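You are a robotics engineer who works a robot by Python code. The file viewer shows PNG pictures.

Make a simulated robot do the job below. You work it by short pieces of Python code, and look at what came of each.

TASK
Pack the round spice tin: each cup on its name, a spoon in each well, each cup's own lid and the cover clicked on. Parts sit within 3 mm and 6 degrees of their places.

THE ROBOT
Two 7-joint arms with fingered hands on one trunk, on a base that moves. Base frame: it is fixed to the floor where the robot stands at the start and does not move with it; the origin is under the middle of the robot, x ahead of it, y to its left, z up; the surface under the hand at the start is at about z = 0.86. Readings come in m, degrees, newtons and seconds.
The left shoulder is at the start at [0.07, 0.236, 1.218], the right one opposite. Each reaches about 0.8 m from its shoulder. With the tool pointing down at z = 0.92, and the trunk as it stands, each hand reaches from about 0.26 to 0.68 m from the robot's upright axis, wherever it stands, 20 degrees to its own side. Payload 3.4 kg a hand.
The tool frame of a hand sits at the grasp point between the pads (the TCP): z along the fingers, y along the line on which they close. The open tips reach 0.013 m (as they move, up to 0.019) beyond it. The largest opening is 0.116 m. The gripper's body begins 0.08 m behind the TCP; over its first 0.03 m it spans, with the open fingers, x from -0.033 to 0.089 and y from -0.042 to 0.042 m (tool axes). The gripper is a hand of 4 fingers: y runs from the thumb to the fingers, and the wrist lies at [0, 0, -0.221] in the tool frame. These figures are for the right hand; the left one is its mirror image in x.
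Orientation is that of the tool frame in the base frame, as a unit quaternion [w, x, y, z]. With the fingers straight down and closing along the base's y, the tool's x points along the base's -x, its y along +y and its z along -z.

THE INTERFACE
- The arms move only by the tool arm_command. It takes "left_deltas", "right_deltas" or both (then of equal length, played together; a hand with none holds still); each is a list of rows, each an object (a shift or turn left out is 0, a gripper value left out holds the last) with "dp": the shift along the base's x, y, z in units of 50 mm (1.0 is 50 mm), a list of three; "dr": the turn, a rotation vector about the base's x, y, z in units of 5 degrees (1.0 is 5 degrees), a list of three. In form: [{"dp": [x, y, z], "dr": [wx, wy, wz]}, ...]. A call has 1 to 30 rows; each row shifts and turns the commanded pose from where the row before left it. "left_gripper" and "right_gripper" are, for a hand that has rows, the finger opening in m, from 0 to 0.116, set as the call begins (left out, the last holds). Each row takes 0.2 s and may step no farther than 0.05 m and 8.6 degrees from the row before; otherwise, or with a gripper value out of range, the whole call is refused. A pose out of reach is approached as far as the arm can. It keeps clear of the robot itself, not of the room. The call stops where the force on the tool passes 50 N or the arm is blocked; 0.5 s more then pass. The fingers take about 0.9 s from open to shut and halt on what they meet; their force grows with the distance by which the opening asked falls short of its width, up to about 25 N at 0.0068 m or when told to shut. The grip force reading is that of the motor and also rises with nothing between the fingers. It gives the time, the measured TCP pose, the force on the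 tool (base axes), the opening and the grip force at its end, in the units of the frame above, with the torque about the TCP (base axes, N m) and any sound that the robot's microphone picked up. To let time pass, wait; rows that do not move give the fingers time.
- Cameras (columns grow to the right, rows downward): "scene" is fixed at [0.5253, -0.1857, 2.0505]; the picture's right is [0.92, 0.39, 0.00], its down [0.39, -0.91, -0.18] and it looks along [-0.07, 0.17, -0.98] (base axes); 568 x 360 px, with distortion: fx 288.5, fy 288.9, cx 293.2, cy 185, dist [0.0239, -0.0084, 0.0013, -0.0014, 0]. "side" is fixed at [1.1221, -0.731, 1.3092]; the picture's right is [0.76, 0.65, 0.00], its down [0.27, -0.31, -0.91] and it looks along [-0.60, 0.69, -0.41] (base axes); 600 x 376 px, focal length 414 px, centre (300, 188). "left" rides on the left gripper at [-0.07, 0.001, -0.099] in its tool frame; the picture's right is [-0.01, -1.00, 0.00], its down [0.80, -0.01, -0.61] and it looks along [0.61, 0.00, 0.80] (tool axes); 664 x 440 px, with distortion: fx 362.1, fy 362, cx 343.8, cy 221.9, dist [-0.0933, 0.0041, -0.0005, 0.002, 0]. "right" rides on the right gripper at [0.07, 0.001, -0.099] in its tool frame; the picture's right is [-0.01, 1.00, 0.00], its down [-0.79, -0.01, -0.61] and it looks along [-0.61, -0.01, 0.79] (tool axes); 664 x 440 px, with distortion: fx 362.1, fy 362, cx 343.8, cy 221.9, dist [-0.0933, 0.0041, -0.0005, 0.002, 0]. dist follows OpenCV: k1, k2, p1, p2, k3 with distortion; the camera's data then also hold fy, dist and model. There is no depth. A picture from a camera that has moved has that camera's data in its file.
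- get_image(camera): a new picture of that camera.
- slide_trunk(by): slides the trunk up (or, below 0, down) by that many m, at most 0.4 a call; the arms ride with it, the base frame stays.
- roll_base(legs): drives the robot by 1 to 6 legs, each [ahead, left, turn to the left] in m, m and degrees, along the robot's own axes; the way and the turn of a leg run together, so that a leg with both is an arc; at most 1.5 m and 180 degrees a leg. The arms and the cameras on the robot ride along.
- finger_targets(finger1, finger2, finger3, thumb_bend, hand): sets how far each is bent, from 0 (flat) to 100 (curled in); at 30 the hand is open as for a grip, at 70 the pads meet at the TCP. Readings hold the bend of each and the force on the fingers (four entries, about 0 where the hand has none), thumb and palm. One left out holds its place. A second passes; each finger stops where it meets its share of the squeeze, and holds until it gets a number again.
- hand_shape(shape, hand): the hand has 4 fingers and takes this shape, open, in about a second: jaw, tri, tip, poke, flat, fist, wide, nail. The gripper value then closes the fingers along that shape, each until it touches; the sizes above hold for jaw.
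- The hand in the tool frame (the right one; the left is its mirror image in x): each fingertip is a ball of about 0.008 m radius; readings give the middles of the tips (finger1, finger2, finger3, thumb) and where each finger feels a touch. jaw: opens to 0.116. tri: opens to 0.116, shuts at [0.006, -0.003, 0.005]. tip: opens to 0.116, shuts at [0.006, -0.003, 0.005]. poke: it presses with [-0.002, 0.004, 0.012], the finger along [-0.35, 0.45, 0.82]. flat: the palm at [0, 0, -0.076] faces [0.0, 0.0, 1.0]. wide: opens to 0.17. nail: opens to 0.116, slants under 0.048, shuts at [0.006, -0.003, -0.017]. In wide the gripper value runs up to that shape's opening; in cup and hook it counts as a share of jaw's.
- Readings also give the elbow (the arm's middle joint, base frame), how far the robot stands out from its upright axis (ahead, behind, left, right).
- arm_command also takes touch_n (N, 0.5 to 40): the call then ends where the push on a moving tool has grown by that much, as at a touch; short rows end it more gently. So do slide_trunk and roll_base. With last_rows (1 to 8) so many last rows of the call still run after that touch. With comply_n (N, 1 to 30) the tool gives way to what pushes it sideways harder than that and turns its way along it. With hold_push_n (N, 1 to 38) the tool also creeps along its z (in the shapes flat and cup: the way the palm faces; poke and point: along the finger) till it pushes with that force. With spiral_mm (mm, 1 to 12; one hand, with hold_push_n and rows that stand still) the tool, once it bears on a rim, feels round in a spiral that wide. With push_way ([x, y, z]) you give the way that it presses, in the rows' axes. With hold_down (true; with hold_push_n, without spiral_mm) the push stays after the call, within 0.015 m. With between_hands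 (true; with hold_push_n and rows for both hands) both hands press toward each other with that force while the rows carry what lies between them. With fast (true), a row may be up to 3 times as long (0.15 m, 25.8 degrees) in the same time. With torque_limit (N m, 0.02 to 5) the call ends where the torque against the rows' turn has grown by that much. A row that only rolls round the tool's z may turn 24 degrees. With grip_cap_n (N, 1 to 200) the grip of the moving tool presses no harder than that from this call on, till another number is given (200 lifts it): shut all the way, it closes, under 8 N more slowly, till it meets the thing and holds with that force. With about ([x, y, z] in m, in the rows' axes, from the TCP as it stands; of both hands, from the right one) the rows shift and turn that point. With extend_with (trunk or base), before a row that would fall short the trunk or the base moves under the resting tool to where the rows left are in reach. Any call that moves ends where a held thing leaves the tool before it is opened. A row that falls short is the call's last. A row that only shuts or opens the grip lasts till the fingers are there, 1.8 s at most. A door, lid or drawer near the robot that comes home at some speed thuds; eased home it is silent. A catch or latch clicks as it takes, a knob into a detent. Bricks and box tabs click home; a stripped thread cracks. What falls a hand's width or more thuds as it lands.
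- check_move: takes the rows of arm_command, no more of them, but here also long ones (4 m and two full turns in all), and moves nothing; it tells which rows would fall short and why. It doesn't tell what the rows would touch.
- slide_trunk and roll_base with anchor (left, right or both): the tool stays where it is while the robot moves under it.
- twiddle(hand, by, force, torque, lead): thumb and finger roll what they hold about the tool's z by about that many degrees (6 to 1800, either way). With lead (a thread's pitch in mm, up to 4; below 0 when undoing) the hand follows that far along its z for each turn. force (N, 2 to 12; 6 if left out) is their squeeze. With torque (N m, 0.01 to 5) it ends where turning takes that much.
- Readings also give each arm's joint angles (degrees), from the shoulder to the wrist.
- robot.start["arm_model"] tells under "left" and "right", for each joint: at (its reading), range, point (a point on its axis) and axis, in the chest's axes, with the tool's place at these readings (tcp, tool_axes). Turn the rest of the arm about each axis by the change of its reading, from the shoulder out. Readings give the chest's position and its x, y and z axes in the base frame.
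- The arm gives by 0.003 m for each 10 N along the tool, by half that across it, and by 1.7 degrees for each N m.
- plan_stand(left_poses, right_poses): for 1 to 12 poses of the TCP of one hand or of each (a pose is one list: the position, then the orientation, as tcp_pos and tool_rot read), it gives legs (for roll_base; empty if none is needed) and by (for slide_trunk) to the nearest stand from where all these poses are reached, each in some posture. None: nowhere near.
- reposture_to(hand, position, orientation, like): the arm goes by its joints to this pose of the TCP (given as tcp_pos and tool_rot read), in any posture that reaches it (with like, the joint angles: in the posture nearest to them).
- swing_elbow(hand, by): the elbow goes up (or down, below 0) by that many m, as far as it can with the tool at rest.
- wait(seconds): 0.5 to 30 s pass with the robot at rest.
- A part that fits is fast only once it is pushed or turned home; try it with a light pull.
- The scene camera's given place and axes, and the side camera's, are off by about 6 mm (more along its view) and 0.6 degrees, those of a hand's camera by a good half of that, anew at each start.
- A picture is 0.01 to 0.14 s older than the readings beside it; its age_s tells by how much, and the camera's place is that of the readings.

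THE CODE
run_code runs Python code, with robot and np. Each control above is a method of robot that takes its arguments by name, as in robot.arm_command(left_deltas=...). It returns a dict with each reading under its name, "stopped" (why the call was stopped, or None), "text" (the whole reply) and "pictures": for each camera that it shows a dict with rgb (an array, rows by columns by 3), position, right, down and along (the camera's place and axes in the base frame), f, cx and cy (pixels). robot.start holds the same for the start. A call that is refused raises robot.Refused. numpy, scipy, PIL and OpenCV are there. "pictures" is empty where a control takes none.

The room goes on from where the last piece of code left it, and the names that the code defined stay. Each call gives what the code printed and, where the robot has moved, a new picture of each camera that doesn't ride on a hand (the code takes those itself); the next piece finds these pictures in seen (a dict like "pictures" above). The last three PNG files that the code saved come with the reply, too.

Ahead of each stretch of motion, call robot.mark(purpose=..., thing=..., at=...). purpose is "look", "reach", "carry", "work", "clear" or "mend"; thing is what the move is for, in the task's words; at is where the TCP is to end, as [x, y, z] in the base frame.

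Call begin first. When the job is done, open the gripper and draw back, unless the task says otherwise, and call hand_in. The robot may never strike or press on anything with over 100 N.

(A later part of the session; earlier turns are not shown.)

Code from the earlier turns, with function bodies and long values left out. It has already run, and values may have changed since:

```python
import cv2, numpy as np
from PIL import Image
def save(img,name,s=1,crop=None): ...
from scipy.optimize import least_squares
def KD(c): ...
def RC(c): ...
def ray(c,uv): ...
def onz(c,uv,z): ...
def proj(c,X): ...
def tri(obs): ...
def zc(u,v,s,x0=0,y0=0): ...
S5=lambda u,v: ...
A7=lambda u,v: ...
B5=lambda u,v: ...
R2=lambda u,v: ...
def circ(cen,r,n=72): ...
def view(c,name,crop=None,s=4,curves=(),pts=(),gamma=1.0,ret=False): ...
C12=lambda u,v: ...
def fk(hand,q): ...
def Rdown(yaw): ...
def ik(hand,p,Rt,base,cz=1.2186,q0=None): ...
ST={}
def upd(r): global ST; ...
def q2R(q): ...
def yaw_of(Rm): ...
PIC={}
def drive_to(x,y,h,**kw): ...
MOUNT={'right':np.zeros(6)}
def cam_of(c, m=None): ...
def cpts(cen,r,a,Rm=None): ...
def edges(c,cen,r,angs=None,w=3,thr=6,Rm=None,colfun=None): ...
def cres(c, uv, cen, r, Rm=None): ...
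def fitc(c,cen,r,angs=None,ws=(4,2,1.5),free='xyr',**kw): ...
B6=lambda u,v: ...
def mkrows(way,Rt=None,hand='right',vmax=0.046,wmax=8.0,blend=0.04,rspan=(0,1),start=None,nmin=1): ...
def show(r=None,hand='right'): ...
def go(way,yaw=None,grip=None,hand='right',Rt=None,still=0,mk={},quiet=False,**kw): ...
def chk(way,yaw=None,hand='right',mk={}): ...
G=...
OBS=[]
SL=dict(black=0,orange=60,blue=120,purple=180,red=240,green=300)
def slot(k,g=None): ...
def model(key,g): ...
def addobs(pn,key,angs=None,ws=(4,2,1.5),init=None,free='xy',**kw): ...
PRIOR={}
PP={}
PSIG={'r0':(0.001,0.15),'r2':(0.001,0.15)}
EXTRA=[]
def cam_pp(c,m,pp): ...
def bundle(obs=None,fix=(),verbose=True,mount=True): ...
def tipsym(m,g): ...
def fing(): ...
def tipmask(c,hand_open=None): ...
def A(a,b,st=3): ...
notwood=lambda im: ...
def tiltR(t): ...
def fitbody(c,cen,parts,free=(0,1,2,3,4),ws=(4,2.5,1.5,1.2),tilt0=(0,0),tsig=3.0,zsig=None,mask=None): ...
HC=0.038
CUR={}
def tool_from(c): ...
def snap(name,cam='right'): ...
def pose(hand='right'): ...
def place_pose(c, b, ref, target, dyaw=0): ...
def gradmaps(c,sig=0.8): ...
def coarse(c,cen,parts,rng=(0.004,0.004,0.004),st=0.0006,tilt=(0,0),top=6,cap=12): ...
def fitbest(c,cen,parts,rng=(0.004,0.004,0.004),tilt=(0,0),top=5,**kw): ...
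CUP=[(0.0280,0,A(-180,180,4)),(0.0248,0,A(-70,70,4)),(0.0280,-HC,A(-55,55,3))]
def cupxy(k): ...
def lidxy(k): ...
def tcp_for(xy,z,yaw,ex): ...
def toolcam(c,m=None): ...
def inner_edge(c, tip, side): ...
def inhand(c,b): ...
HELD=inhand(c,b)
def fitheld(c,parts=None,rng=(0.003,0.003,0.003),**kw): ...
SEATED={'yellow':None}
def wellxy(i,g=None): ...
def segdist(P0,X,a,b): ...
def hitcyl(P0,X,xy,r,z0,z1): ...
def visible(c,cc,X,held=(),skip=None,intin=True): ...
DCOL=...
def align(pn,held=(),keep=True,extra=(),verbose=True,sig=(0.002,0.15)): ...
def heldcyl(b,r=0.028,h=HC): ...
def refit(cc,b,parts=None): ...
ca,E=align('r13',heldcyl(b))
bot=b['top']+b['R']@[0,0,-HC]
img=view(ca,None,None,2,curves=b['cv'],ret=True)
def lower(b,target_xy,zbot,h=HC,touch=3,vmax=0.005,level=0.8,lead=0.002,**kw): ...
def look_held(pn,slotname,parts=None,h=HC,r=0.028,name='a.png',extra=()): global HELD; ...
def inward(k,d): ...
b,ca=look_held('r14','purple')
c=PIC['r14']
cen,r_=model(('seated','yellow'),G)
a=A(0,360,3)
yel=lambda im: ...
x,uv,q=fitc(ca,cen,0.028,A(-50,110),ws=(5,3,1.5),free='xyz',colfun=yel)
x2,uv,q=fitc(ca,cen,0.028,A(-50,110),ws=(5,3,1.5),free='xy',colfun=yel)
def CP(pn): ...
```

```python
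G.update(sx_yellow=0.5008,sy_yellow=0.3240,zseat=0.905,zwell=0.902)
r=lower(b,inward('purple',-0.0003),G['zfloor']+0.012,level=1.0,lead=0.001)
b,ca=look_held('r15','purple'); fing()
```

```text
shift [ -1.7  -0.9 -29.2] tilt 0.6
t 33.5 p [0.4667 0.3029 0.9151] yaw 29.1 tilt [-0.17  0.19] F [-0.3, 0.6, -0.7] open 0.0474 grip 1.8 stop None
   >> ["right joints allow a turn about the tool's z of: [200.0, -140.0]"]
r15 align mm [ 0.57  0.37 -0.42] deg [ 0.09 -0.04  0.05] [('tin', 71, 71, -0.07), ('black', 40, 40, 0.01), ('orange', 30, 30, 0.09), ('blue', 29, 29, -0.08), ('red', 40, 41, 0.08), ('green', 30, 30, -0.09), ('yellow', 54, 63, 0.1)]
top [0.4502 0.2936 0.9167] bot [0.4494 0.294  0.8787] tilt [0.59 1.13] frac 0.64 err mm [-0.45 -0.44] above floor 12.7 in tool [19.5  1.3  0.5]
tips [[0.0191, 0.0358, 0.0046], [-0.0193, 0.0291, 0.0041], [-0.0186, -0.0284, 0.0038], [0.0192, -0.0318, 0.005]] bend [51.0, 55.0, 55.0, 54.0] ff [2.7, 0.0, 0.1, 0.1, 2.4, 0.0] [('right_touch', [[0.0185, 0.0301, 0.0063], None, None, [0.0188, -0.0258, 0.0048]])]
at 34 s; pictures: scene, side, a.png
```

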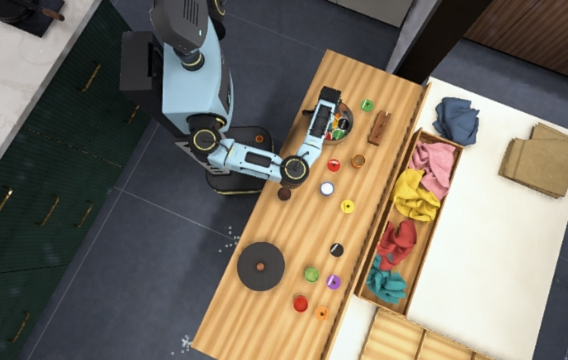

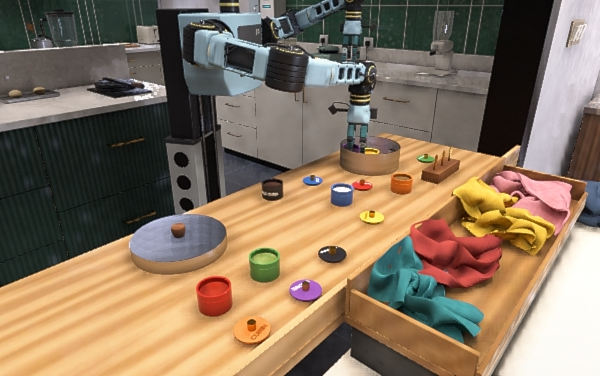

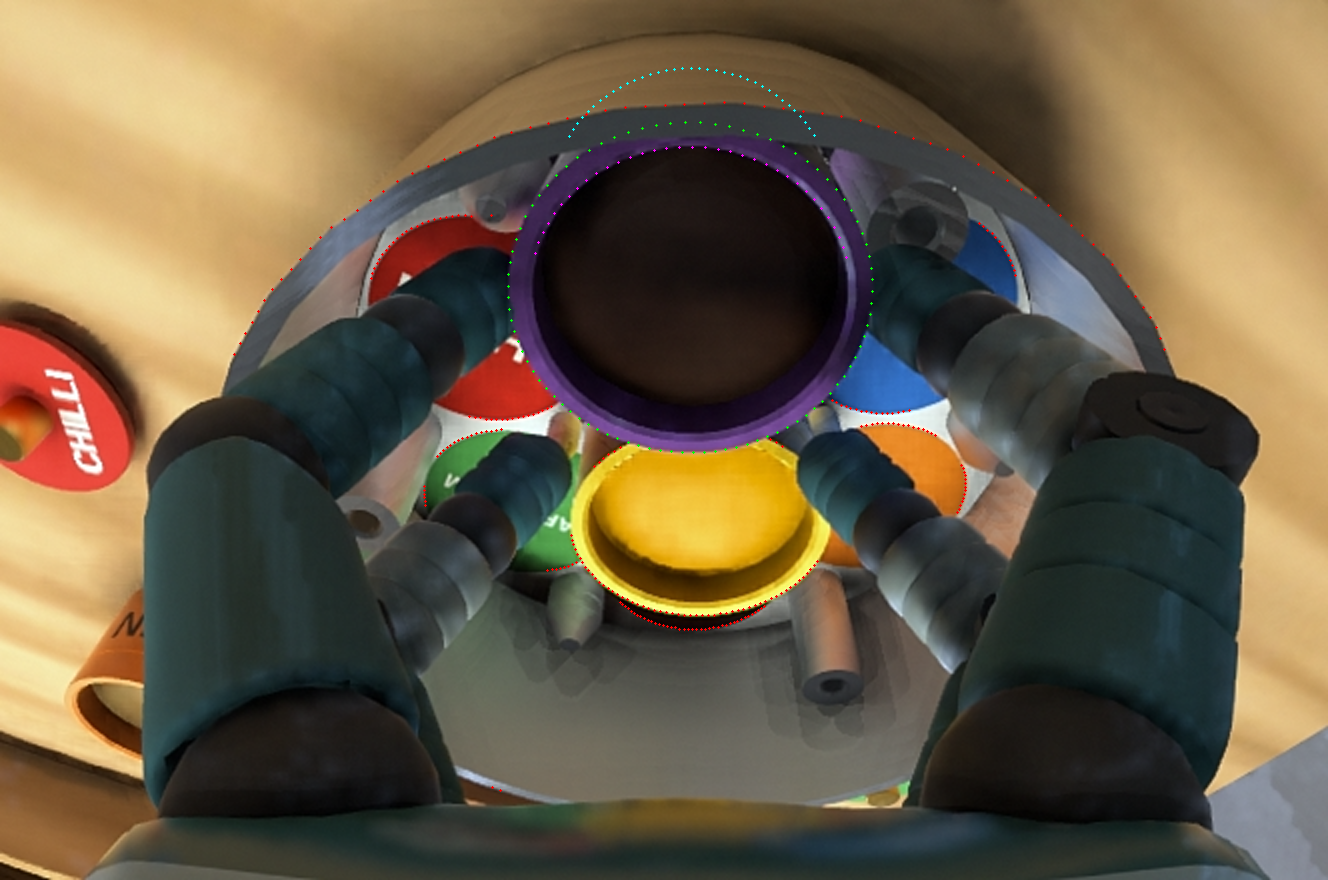

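```python
def release(op=0.068,rows=2):
    keep=CUR.get('t')==ST['time_s']
    r=upd(robot.arm_command(right_deltas=[dict(dp=[0,0,0])]*rows,right_gripper=op)); show(r)
    if keep: CUR['t']=ST['time_s']
    return r
RIM=[(0.028,0,A(-180,180,3)),(0.0246,0,A(-70,70,4))]
def check_seat(pn,k,name='a.png',others=()):
    c=snap(pn); SEATED.setdefault(k,None); 
    if 'sx_'+k not in G: G['sx_'+k],G['sy_'+k]=slot(k)
    ca,E=align(pn); cv=[]
    for kk in (k,)+tuple(others):
        cen,_=model(('seated',kk),G)
        def mask(e):
            X=onz(ca,e,cen[2]).reshape(-1,3); return visible(c,ca,X,skip=kk)
        b=fitbest(ca,cen,RIM,rng=(0.002,0.002,0.003),mask=mask,tsig=2)
        print(kk,'top',b['top'],'off mm',((b['top'][:2]-slot(kk))*1e3).round(1),'h %.1f'%((b['top'][2]-G['zfloor'])*1e3),'tilt',np.degrees(b['tilt']).round(1),b['q'])
        cv+=b['cv']
        if kk==k: G['sx_'+k],G['sy_'+k]=b['top'][:2]; OBS[:]=[o for o in OBS if not(o[0]==pn and o[1]==('seated',k))]; OBS.append((pn,('seated',k),b['E'][0]))
    view(ca,name,None,2,curves=cv); return ca
robot.mark(purpose='clear',thing='the clove cup',at=(pose()[0]+[0,0,0.05]).tolist())
release()
ca=check_seat('r16','purple',others=('yellow',))
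```

```text
t 34.7 p [0.4667 0.3028 0.9153] yaw 29.0 tilt [-0.09  0.33] F [0.4, 0.3, 0.0] open 0.0668 grip 0.0 stop None
   >> ["right joints allow a turn about the tool's z of: [200.0, -140.0]"]
r16 align mm [ 0.7   0.41 -0.32] deg [ 0.09 -0.03  0.06] [('tin', 74, 74, -0.1), ('black', 40, 40, 0.01), ('orange', 22, 22, -0.09), ('blue', 29, 29, -0.01), ('red', 42, 44, -0.18), ('green', 31, 31, 0.01), ('yellow', 80, 120, 0.38), ('purple', 12, 30, -0.01)]
purple top [0.45   0.2931 0.9052] off mm [ 0.1 -1.4] h 39.2 tilt [-0.1 -0.1] [(89, 120, -0.0), (19, 35, -0.09)]
yellow top [0.5002 0.3237 0.9054] off mm [0.2 1.2] h 39.4 tilt [ 0.1 -0.2] [(120, 120, -0.01), (18, 35, 0.69)]
at 35 s; pictures: scene, side, a.png
```

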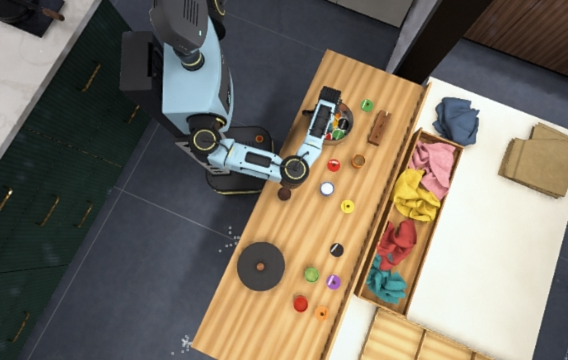

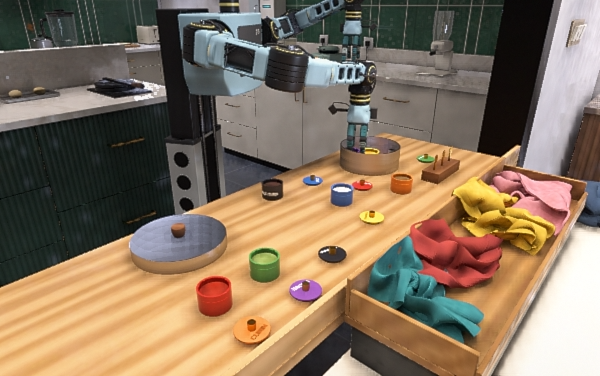

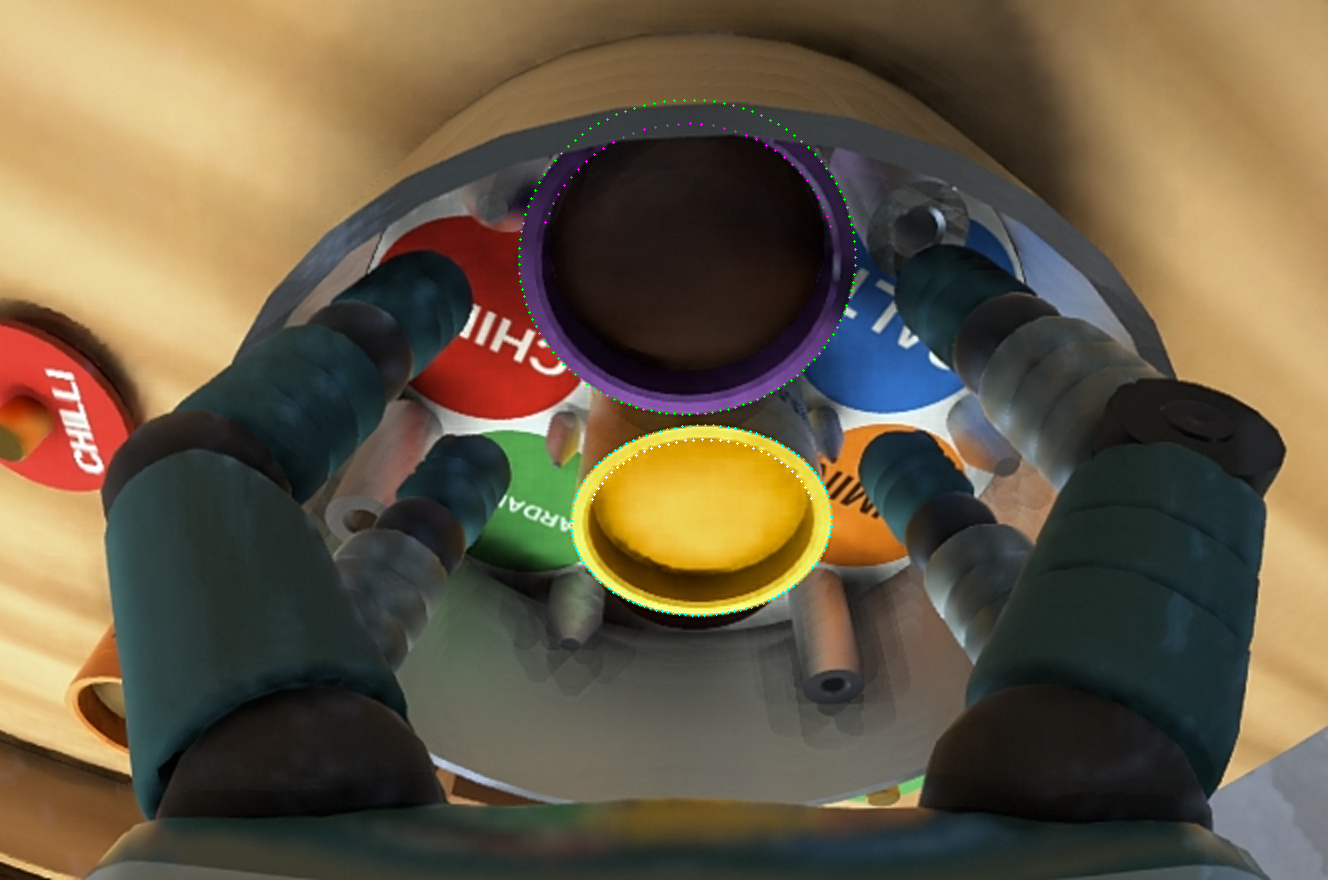

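```python
G.update(sx_yellow=0.5002,sy_yellow=0.3237,zseat=0.9053)
def hover_cup(k,yaw,ex,via,pn,z=0.945):
    p,_=pose(); tg=tcp_for(cupxy(k),z,yaw,ex)
    robot.mark(purpose='reach',thing='the %s cup'%NAME[k],at=[tg[0],tg[1],0.898])
    way=[[p[0],p[1],0.975]]+via+[tg]
    rows=mkrows(way,Rdown(yaw),rspan=(0.15,0.95)); t=robot.check_move(right_deltas=rows[:30])['text']
    if not t.startswith('every row'): print(t); raise RuntimeError('reach')
    go(way,yaw,grip=None,mk=dict(rspan=(0.15,0.95))); print(ST['right_joint angles'])
    c=snap(pn); cc=cam_of(c)
    b=fitbest(cc,np.r_[cupxy(k),0.899],CUP,rng=(0.007,0.007,0.002),top=8); print(b['top'],np.degrees(b['tilt']).round(1),b['q'],'%.2f'%b['frac'])
    view(cc,'a.png',None,1.5,curves=b['cv']); return b
def grip_cup(k,b,yaw,ex,pn,dz=-0.0005):
    global HELD
    assert b['frac']>0.7 and abs(b['top'][2]-0.899)<0.004
    tg=tcp_for(b['top'][:2],b['top'][2]+dz,yaw,ex)
    go([tg+[0,0,0.02],tg],yaw,grip=0.076,mk=dict(vmax=0.018))
    c=snap(pn); cc=cam_of(c); b=fitbest(cc,b['top'],CUP); e=c['Rt'].T@(b['top']-c['tcp']); print('in tool',(e*1e3).round(1),'%.2f'%b['frac'])
    view(cc,'b.png',None,1.5,curves=b['cv'])
    d=e-[ex,0,dz]; assert b['frac']>0.7 and np.linalg.norm(d)<0.005
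    d=c['Rt']@(d*0.7)
    r=upd(robot.arm_command(right_deltas=[dict(dp=(d/0.05).tolist()),dict(dp=[0,0,0]),dict(dp=[0,0,0])],right_gripper=0.044,grip_cap_n=10)); show(); fing()
    c=snap(pn+'g'); cc=cam_of(c); b=fitbest(cc,b['top'],CUP); HELD=inhand(c,b); print('held',(HELD[0]*1e3).round(1),np.degrees(b['tilt']).round(1),'%.2f'%b['frac'])
    view(cc,'c.png',None,1.5,curves=b['cv']); return b
NAME=dict(yellow='turmeric',purple='clove',blue='salt',orange='cumin',black='mustard',green='cardamom',red='chilli')
b=hover_cup('blue',-31,0.019,[[0.56,0.12,0.975]],'r17')
b=grip_cup('blue',b,-31,0.019,'r18')
```

```text
t 38.2 p [0.6064 0.0449 0.9429] yaw -31.1 tilt [ 0.16 -0.28] F [0.3, 0.1, -0.1] open 0.0669 grip 0.0 stop None
   >> ["right joints allow a turn about the tool's z of: [170.0, -170.0]"]
[79.7, 65.8, -86.4, 95.9, 84.9, -84.8, -3.1]
[0.587  0.052  0.8983] [0.3 0.1] [(90, 90, 0.08), (31, 35, -0.17), (32, 37, -0.0)] 0.94
t 39.3 p [0.6044 0.0439 0.8967] yaw -31.2 tilt [0.2 0.3] F [0.2, -0.6, 0.6] open 0.0741 grip 0.0 stop None
   >> ["right joints allow a turn about the tool's z of: [170.0, -160.0]"]
in tool [19.7  0.5 -1. ] 0.93
t 41.2 p [0.6055 0.0429 0.8981] yaw -31.2 tilt [0.31 0.27] F [-0.6, -0.7, 0.3] open 0.0461 grip 5.8 stop None
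tips [[0.0182, 0.0349, 0.006], [-0.0187, 0.0263, 0.004], [-0.0192, -0.0256, 0.0041], [0.0187, -0.0314, 0.0049]] bend [51.0, 58.0, 58.0, 53.0] ff [4.1, 0.0, 0.1, 0.1, 4.4, 0.0] [('right_touch', [[0.0198, 0.0293, 0.0042], None, None, [0.0181, -0.0261, 0.0052]])]
held [19.4  1.4 -0.2] [0.1 0. ] 0.91
at 41 s; pictures: scene, side, a.png, b.png, c.png
```

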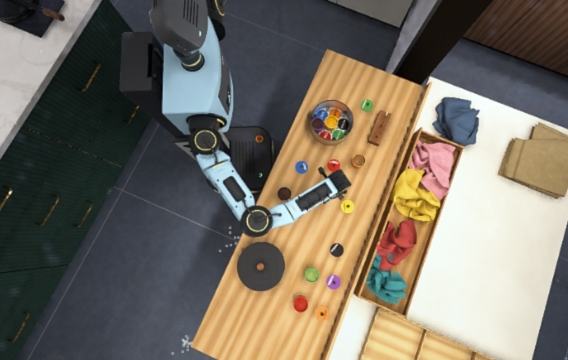

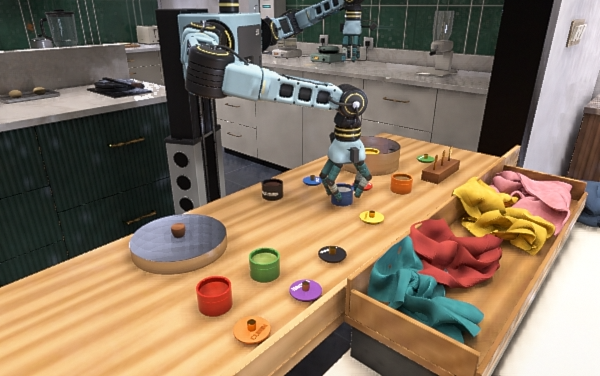

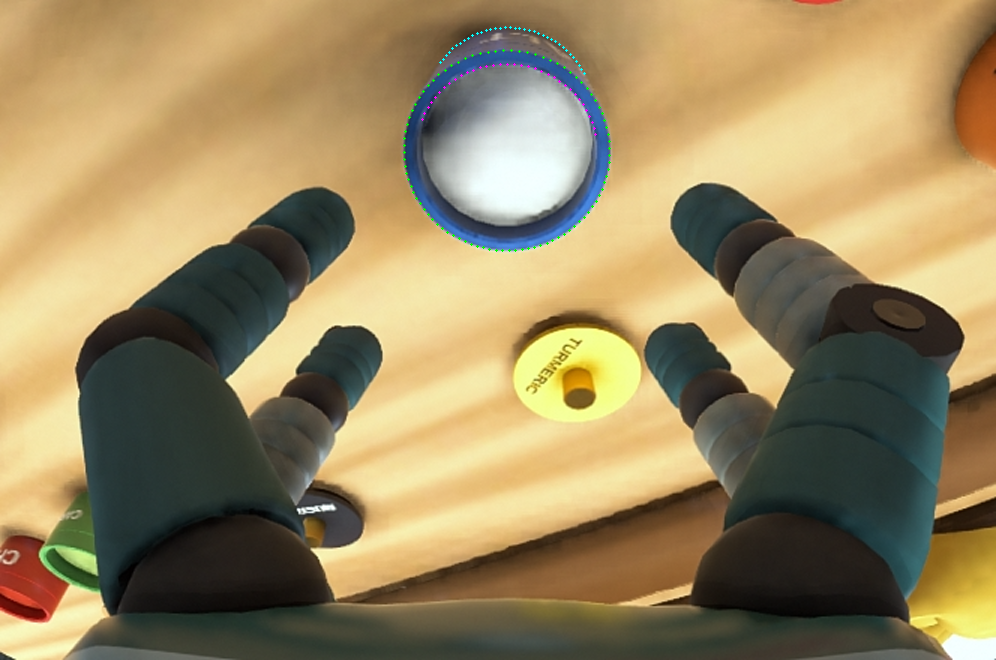

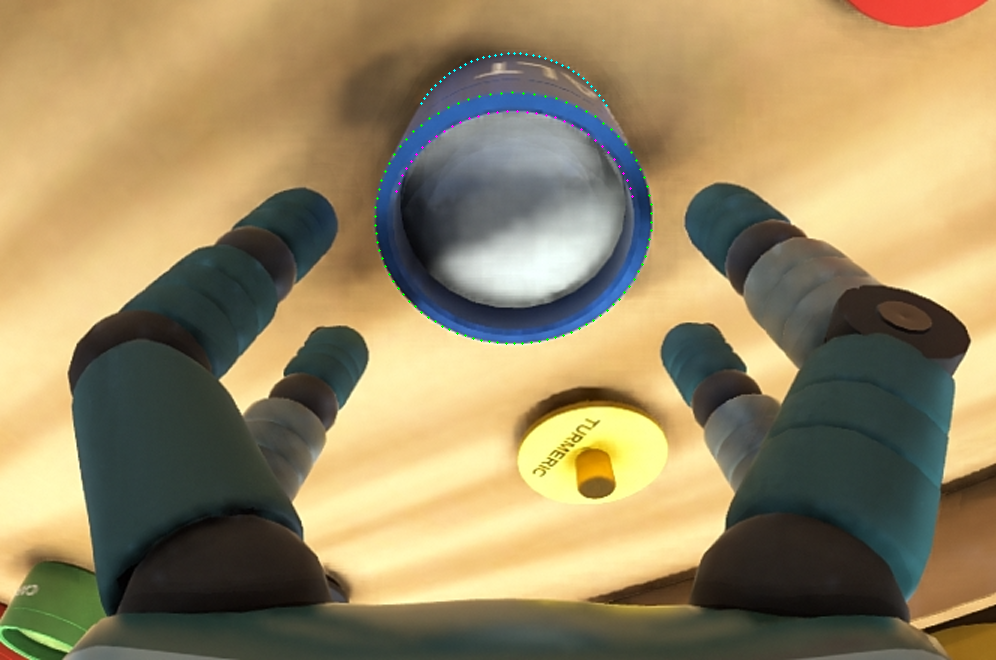

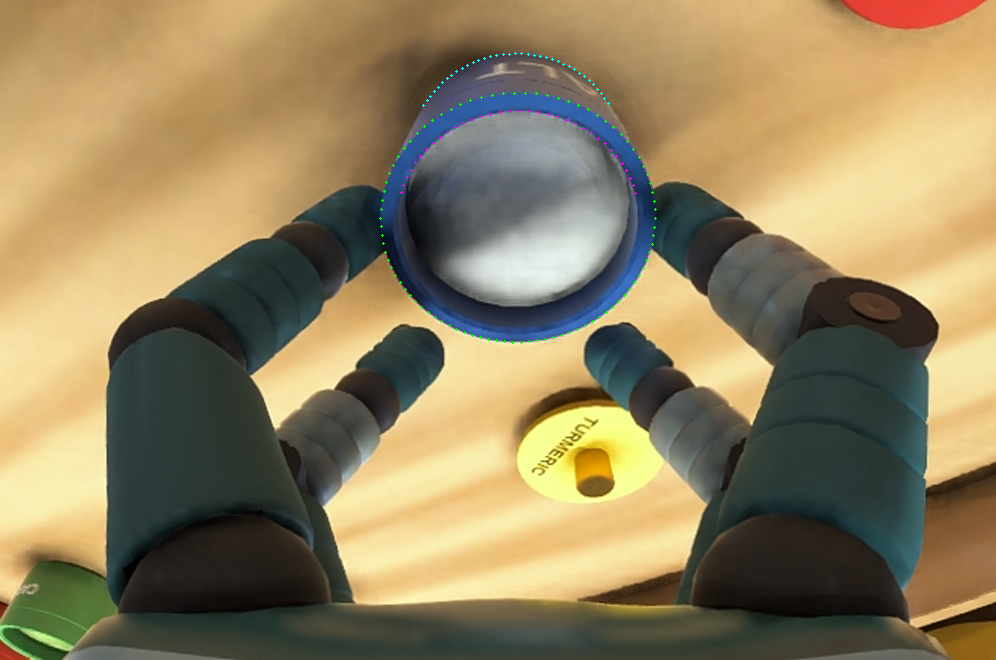

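```python
def best_xy(k):
    s=slot(k); g=np.stack(np.meshgrid(np.arange(-.0015,.00151,.0001),np.arange(-.0015,.00151,.0001)),-1).reshape(-1,2)+s
    cl=[0.0872-0.028-np.linalg.norm(g-slot('yellow'),axis=1)]
    cl+=[np.linalg.norm(g-[G['sx_'+j],G['sy_'+j]],axis=1)-0.056 for j in SEATED if j!=k]
    cl+=[np.linalg.norm(g-wellxy(i),axis=1)-0.028-0.0087 for i in range(3)]
    m=np.min(cl,0); sc_=m-0.35*np.linalg.norm(g-s,axis=1); i=np.argmax(sc_)
    print('aim off',((g[i]-s)*1e3).round(1),'clearance %.1f'%(m[i]*1e3)); return g[i]
def carry_cup(k,yaw,via,pn):
    p,_=pose(); tg=np.r_[inward(k,0.0005),0.972]-Rdown(yaw)@np.r_[HELD[0][:2],0]
    robot.mark(purpose='carry',thing='the %s cup'%NAME[k],at=[tg[0],tg[1],0.917])
    way=[[p[0],p[1],0.978]]+via+[tg]
    rows=mkrows(way,Rdown(yaw),rspan=(0.1,0.9)); t=robot.check_move(right_deltas=rows[:30])['text']
    if not t.startswith('every row'): print(t); raise RuntimeError('reach')
    go(way,yaw,mk=dict(rspan=(0.1,0.9))); fing()
    return look_held(pn,k)
b,ca=carry_cup('blue',-31,[[0.50,0.28,0.985]],'r19'); aim=best_xy('blue')
```

```text
t 44.9 p [0.4681 0.3407 0.9703] yaw -30.9 tilt [ 0.05 -0.25] F [0.7, 0.7, 0.1] open 0.0459 grip 9.0 stop None
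   >> ["right joints allow a turn about the tool's z of: [140.0, -200.0]"]
tips [[0.0182, 0.0349, 0.006], [-0.0187, 0.0263, 0.004], [-0.0191, -0.0245, 0.0044], [0.0194, -0.0319, 0.0038]] bend [51.0, 58.0, 58.0, 53.0] ff [5.2, 0.0, 0.0, 0.0, 5.3, 0.0] [('right_touch', [[0.0196, 0.0295, 0.005], None, None, [0.0177, -0.0254, 0.0049]])]
r19 align mm [ 1.55 -2.8   0.88] deg [-0.06 -0.11  0.05] [('tin', 135, 135, 0.0), ('black', 15, 15, -0.1), ('orange', 32, 33, 0.08), ('blue', 7, 7, -0.16), ('red', 13, 13, -0.08), ('green', 50, 58, -0.09), ('yellow', 13, 25, 0.4), ('purple', 38, 42, 0.08)]
top [0.4524 0.3507 0.9726] bot [0.452  0.3501 0.9346] tilt [-0.78  0.62] frac 0.90 err mm [ 1.44 -1.7 ] above floor 68.6 in tool [19.4  1.7 -0.2]
aim off [-0.3  0.2] clearance 1.4
at 45 s; pictures: scene, side, a.png
```

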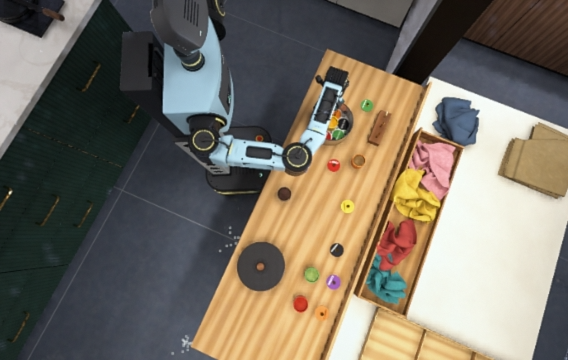

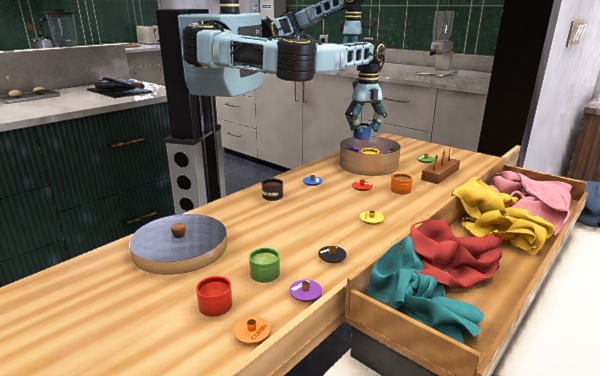

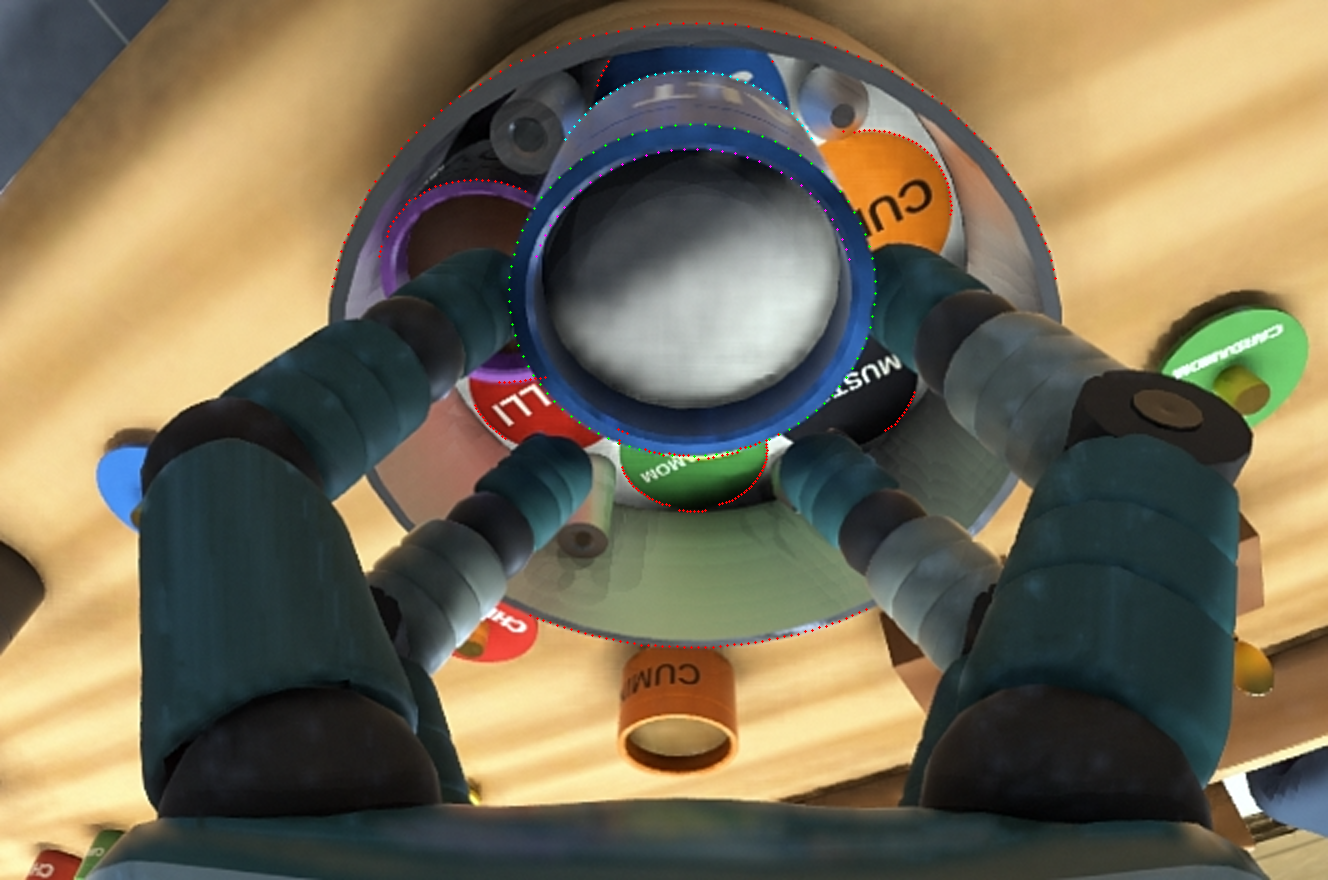

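```python
def insert_cup(k,b,aim,pn):
    r=lower(b,aim,G['zseat']+0.005,level=1.3,lead=0.004)
    b,ca=look_held(pn,aim,name='a.png')
    if r['stopped'] or b['frac']<0.6: print('HALT'); return b,ca
    e=np.linalg.norm((b['top']+b['R']@[0,0,-HC])[:2]-aim)
    if e>0.003: print('HALT big error'); return b,ca
    r=lower(b,aim,G['zfloor']+0.0145,level=1.3,lead=0.001)
    b,ca=look_held(pn+'b',aim,name='b.png'); fing(); return b,ca
b,ca=insert_cup('blue',b,aim,'r20')
```

```text
shift [ -1.7   1.9 -24.3] tilt 1.0
t 47.0 p [0.4666 0.3431 0.9483] yaw -30.9 tilt [ 0.05 -0.25] F [-0.2, -0.4, 0.0] open 0.0447 grip 6.0 stop None
   >> ["right joints allow a turn about the tool's z of: [140.0, -200.0]"]
r20 align mm [ 0.93 -1.84  0.44] deg [-0.04 -0.16  0.07] [('tin', 133, 137, -0.07), ('black', 14, 14, -0.17), ('orange', 31, 32, 0.08), ('red', 11, 11, -0.09), ('green', 41, 51, -0.08), ('yellow', 27, 30, 0.28), ('purple', 38, 41, 0.23)]
top [0.4519 0.352  0.9498] bot [0.4516 0.3517 0.9118] tilt [-0.53  0.5 ] frac 0.86 err mm [ 1.26 -0.37] above floor 45.8 in tool [19.4  1.9  0. ]
shift [ -1.3   0.4 -31.3] tilt 0.73
t 49.4 p [0.4649 0.3425 0.9171] yaw -30.9 tilt [ 0.13 -0.39] F [0.1, 0.0, 1.8] open 0.0461 grip 5.5 stop None
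   >> ["right joints allow a turn about the tool's z of: [140.0, -200.0]"]
r20b align mm [ 2.04 -2.31  0.12] deg [-0.08 -0.08 -0.02] [('tin', 77, 77, -0.02), ('black', 31, 31, -0.08), ('orange', 42, 43, 0.08), ('green', 24, 32, 0.0), ('yellow', 48, 49, -0.08)]
top [0.4504 0.3517 0.9191] bot [0.45   0.3514 0.8811] tilt [-0.51  0.55] frac 0.70 err mm [-0.29 -0.65] above floor 15.1 in tool [19.4  1.6  0.3]
tips [[0.0182, 0.0349, 0.006], [-0.0191, 0.0253, 0.0035], [-0.0191, -0.0254, 0.0039], [0.0194, -0.0319, 0.0054]] bend [51.0, 59.0, 58.0, 53.0] ff [3.4, 2.1, 0.0, 0.0, 3.3, 0.0] [('right_touch', [[0.0191, 0.0285, 0.0057], [-0.023, 0.0257, 0.0126], None, [0.0175, -0.0257, 0.0053]])]
at 50 s; pictures: scene, side, a.png, b.png
```

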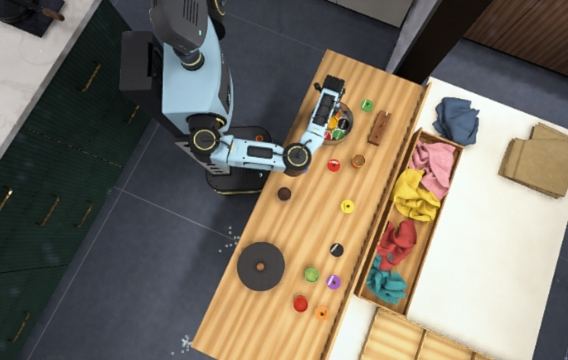

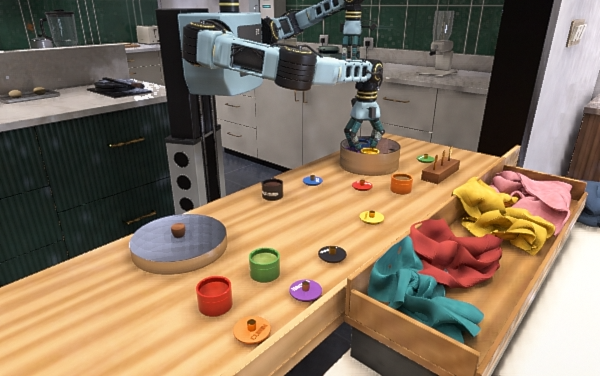

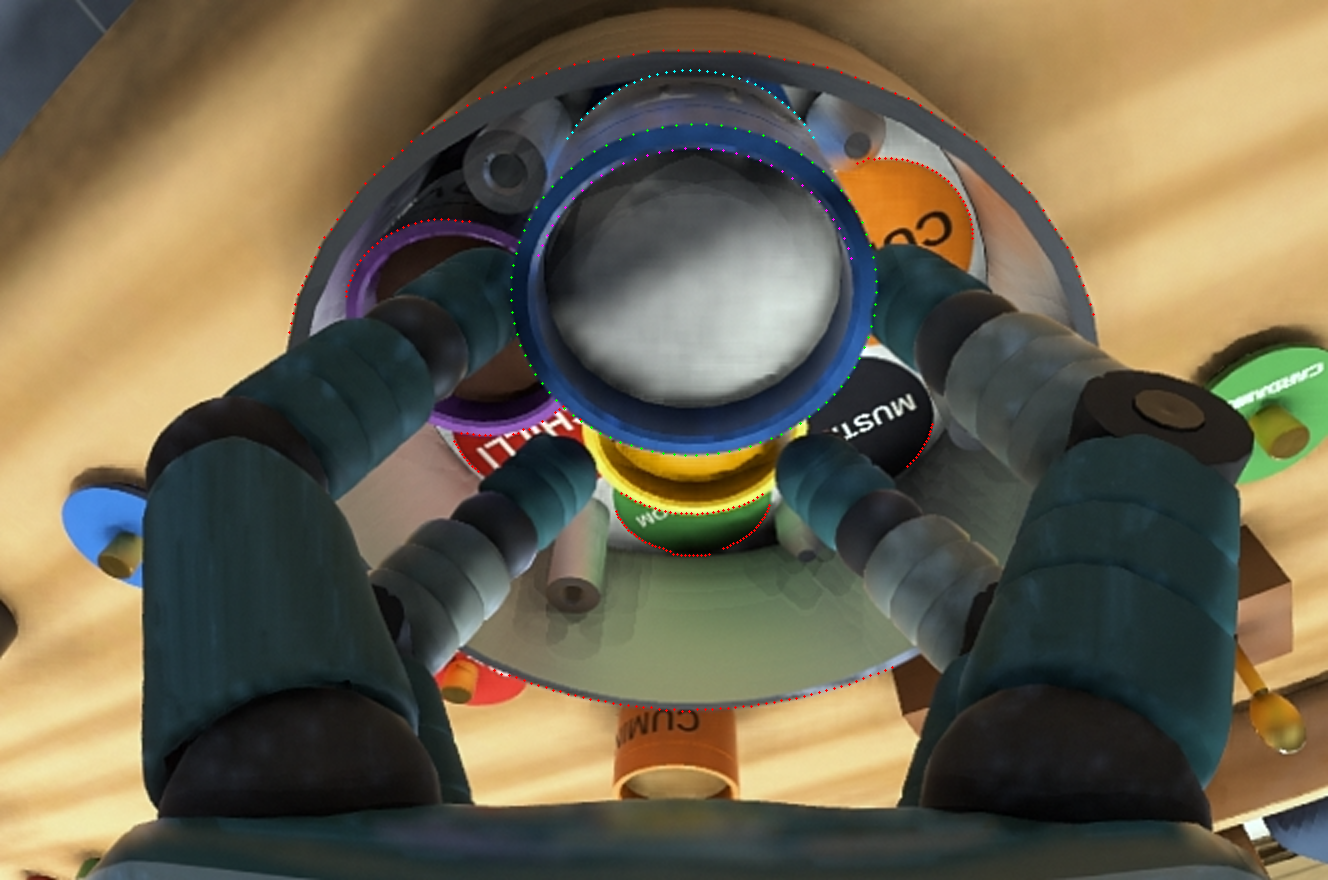

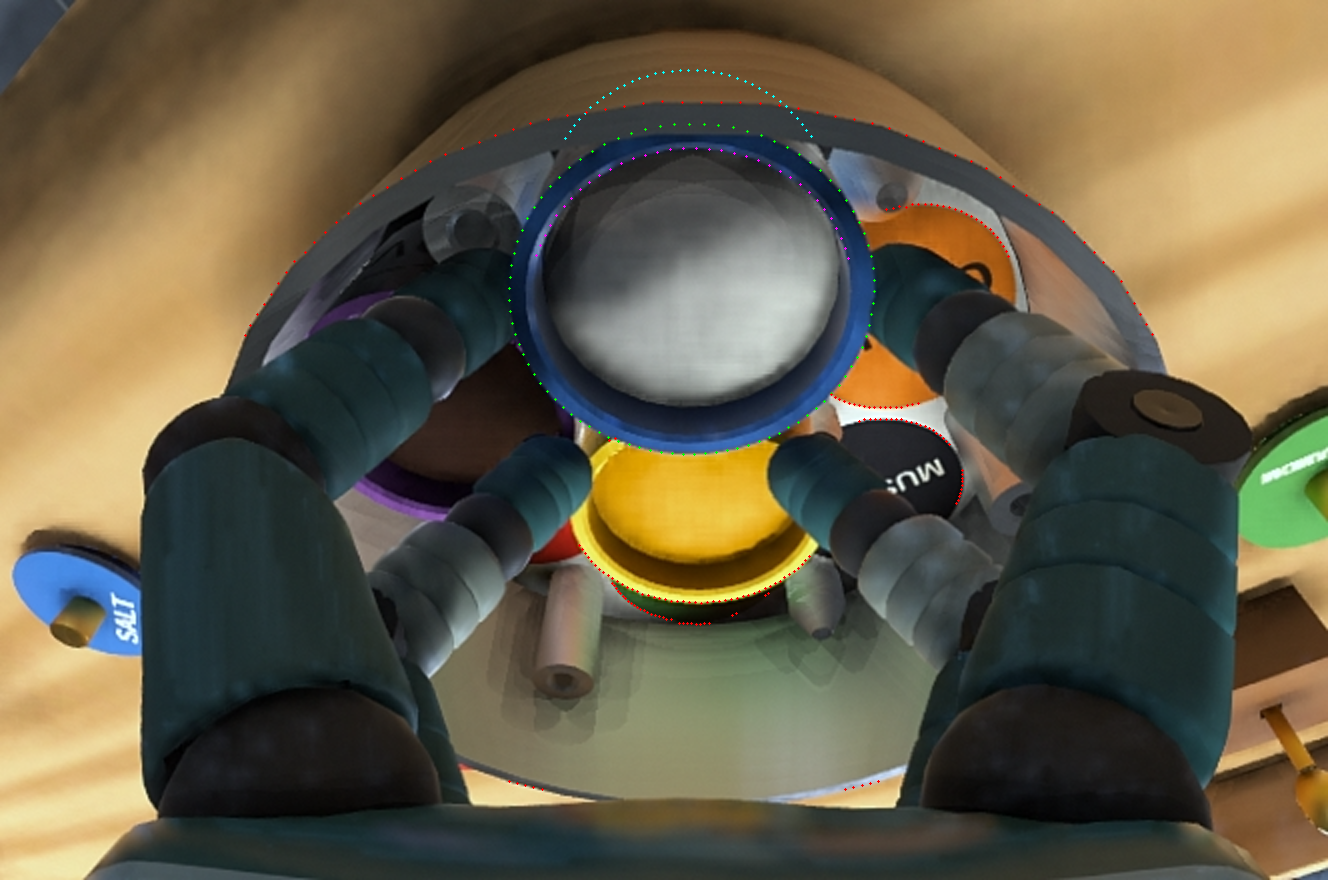

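```python
def release(op=0.068,up=0.0):
    r=upd(robot.arm_command(right_deltas=[dict(dp=[0,0,up/0.05]),dict(dp=[0,0,0])],right_gripper=op)); show(); return r
robot.mark(purpose='clear',thing='the salt cup',at=(pose()[0]+[0,0,0.05]).tolist())
release(0.070,0.002)
ca=check_seat('r21','blue',others=('yellow','purple'))
EXTRA[:]=[lambda m,g:(m[:3]-np.array([0.0009,0.0001,-0.0028]))/np.array([0.0002,0.0002,0.0001])]
PRIOR.clear()
zf=G['zfloor']
for k in PSIG:
    if k not in('r0','r2','r3','r10'): PSIG[k]=(0.001,0.12)
import time; t0=time.time()
bundle(verbose=2); G['zwell']=G['zfloor']+0.036; print(time.time()-t0)
```

```text
t 50.7 p [0.4657 0.3444 0.918 ] yaw -31.0 tilt [-0.06 -0.22] F [-1.0, 1.7, -0.4] open 0.0677 grip 0.0 stop None
r21 align mm [ 1.27 -1.99  0.47] deg [-0.12 -0.02  0.  ] [('tin', 74, 81, -0.15), ('black', 25, 27, -0.1), ('orange', 42, 45, -0.0), ('red', 20, 20, -0.19), ('green', 22, 28, 0.05), ('yellow', 118, 119, 0.28), ('purple', 8, 18, 0.07), ('blue', 73, 90, -0.13)]
blue top [0.4502 0.352  0.9053] off mm [-0.4  0.2] h 39.3 tilt [-0.4 -0.2] [(91, 120, -0.0), (18, 35, 0.06)]
yellow top [0.5    0.3239 0.9056] off mm [0.  1.4] h 39.6 tilt [-0.1 -0. ] [(119, 120, -0.08), (23, 35, 0.51)]
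purple top [0.4573 0.2841 0.8911] off mm [  7.4 -10.3] h 25.1 tilt [ 1.2 -6. ] [(35, 120, -0.01), (14, 35, 0.05)]
cost 281.1 mount mm [ 0.71  0.16 -2.8 ] +- [0.19 0.19 0.1 ] deg [-0.3  -0.12 -0.2 ] +- [0.04 0.04 0.14]
cx_black 0.4361(0.8); cx_blue 0.5906(0.8); cx_orange 0.6651(0.8); cx_purple 0.4229(1.0); cx_yellow 0.5950(1.0); cy_black -0.0378(0.8); cy_blue 0.0520(0.7); cy_orange 0.2126(0.8); cy_purple -0.1657(1.0); cy_yellow -0.0920(0.9); lx_black 0.7192(1.4); lx_blue 0.4568(0.6); lx_green 0.6166(0.8); lx_red 0.5800(0.6); lx_yellow 0.6982(1.0); ly_black -0.1612(1.3); ly_blue 0.1005(0.6); ly_green 0.4748(0.7); ly_red 0.1619(0.6); ly_yellow 0.0206(0.9); pitch 0.0576(0.1); rcup 0.0281(0.1); rdisc 0.0271(0.1); rlid 0.0279(0.1); rtin 0.0902(0.2); sx_blue 0.4494(0.4); sx_purple 0.4494(0.3); sx_yellow 0.4997(0.4); sy_blue 0.3533(0.4); sy_purple 0.2942(0.3); sy_yellow 0.3251(0.4); ta 0.5128(2.4); tx 0.4995(0.4); ty 0.3240(0.4); zfloor 0.8662(0.5); zlid 0.8689(0.7); zrim 0.9010(0.6); zseat 0.9059(0.5); ztin 0.9273(0.4)
r0 [2.6 0.1 2.1] [0.01 0.34 0.14]
r10 [-0.1 -2.   1.6] [-0.09 -0.08 -0.03]
r13 [ 0.7 -0.3  0.9] [ 0.06 -0.   -0.07]
r14 [0.1 0.  0.3] [ 0.05 -0.03 -0.02]
r15 [ 0.   1.2 -0.9] [0.03 0.07 0.03]
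r16 [ 0.2  1.1 -0.8] [0.06 0.07 0.05]
r19 [ 0.5 -1.5  0.7] [-0.02 -0.    0.04]
r2 [-0.4 -0.2  0.8] [ 0.08 -0.03 -0.01]
r20 [-0.1 -0.6  0.1] [-0.02 -0.05  0.06]
r20b [ 0.9 -1.  -0.4] [-0.12  0.02  0.02]
r21 [ 0.  -0.8 -0. ] [-0.11  0.06  0.05]
r3 [-1.7  0.4  0.1] [ 0.15 -0.01 -0.68]
r6 [-0.7  1.  -0.3] [-0.06  0.07  0.02]
r8 [-0.5  1.3 -1. ] [ 0.02  0.01 -0.05]
r9 [-0.7 -0.  -0.5] [-0.    0.01 -0.01]
[('r0', 'black', 0.1), ('r0', 'yellow', 0.38), ('r0', 'blue', 0.28), ('r0', 'orange', 0.33), ('r0', 'blue', 0.11), ('r0', 'red', 0.19), ('r0', 'yellow', 0.16), ('r0', 'black', 0.27), ('r2', 'blue', 0.33), ('r2', 'blue', 0.11), ('r2', 'yellow', 0.13), ('r2', 'green', 0.18), ('r2', 'black', 0.17), ('r2', 'orange', 0.21), ('r2', 'blue', 0.19), ('r2', 'purple', 0.15), ('r2', 'red', 0.21), ('r2', 'green', 0.22), ('r2', '', 0.17), ('r3', 'yellow', 0.11), ('r3', 'blue', 0.36), ('r3', 'yellow', 0.11), ('r6', 'red', 0.07), ('r6', 'blue', 0.11), ('r6', 'purple', 0.08), ('r6', 'yellow', 0.13), ('r6', 'green', 0.09), ('r6', 'green', 0.16), ('r6', '', 0.16), ('r6', 'red', 0.14), ('r8', 'red', 0.09), ('r8', 'blue', 0.11), ('r8', 'purple', 0.1), ('r0', 'purple', 0.29), ('r9', 'red', 0.07), ('r9', 'purple', 0.09), ('r10', 'purple', 0.09), ('r13', '', 0.2), ('r13', 'black', 0.1), ('r13', 'orange', 0.11), ('r13', 'blue', 0.08), ('r13', 'red', 0.12), ('r14', '', 0.22), ('r14', 'black', 0.11), ('r14', 'orange', 0.07), ('r14', 'blue', 0.07), ('r14', 'red', 0.19), ('r15', '', 0.28), ('r15', 'black', 0.12), ('r15', 'orange', 0.07), ('r15', 'blue', 0.1), ('r15', 'red', 0.1), ('r15', 'green', 0.1), ('r15', 'yellow', 0.12), ('r16', '', 0.26), ('r16', 'black', 0.12), ('r16', 'orange', 0.16), ('r16', 'blue', 0.1), ('r16', 'red', 0.1), ('r16', 'green', 0.13), ('r16', 'yellow', 0.13), ('r16', 'purple', 0.15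), ('r19', '', 0.19), ('r19', 'black', 0.25), ('r19', 'orange', 0.07), ('r19', 'red', 0.07), ('r19', 'green', 0.11), ('r19', 'yellow', 0.34), ('r19', 'purple', 0.22), ('r20', '', 0.21), ('r20', 'black', 0.06), ('r20', 'orange', 0.09), ('r20', 'red', 0.06), ('r20', 'green', 0.08), ('r20', 'yellow', 0.15), ('r20', 'purple', 0.15), ('r20b', '', 0.25), ('r20b', 'black', 0.09), ('r20b', 'orange', 0.14), ('r20b', 'green', 0.1), ('r20b', 'yellow', 0.17), ('r21', '', 0.25), ('r21', 'black', 0.12), ('r21', 'orange', 0.13), ('r21', 'red', 0.11), ('r21', 'green', 0.08), ('r21', 'yellow', 0.16), ('r21', 'blue', 0.17)]
27.718467950820923
at 51 s; pictures: scene, side, a.png
```

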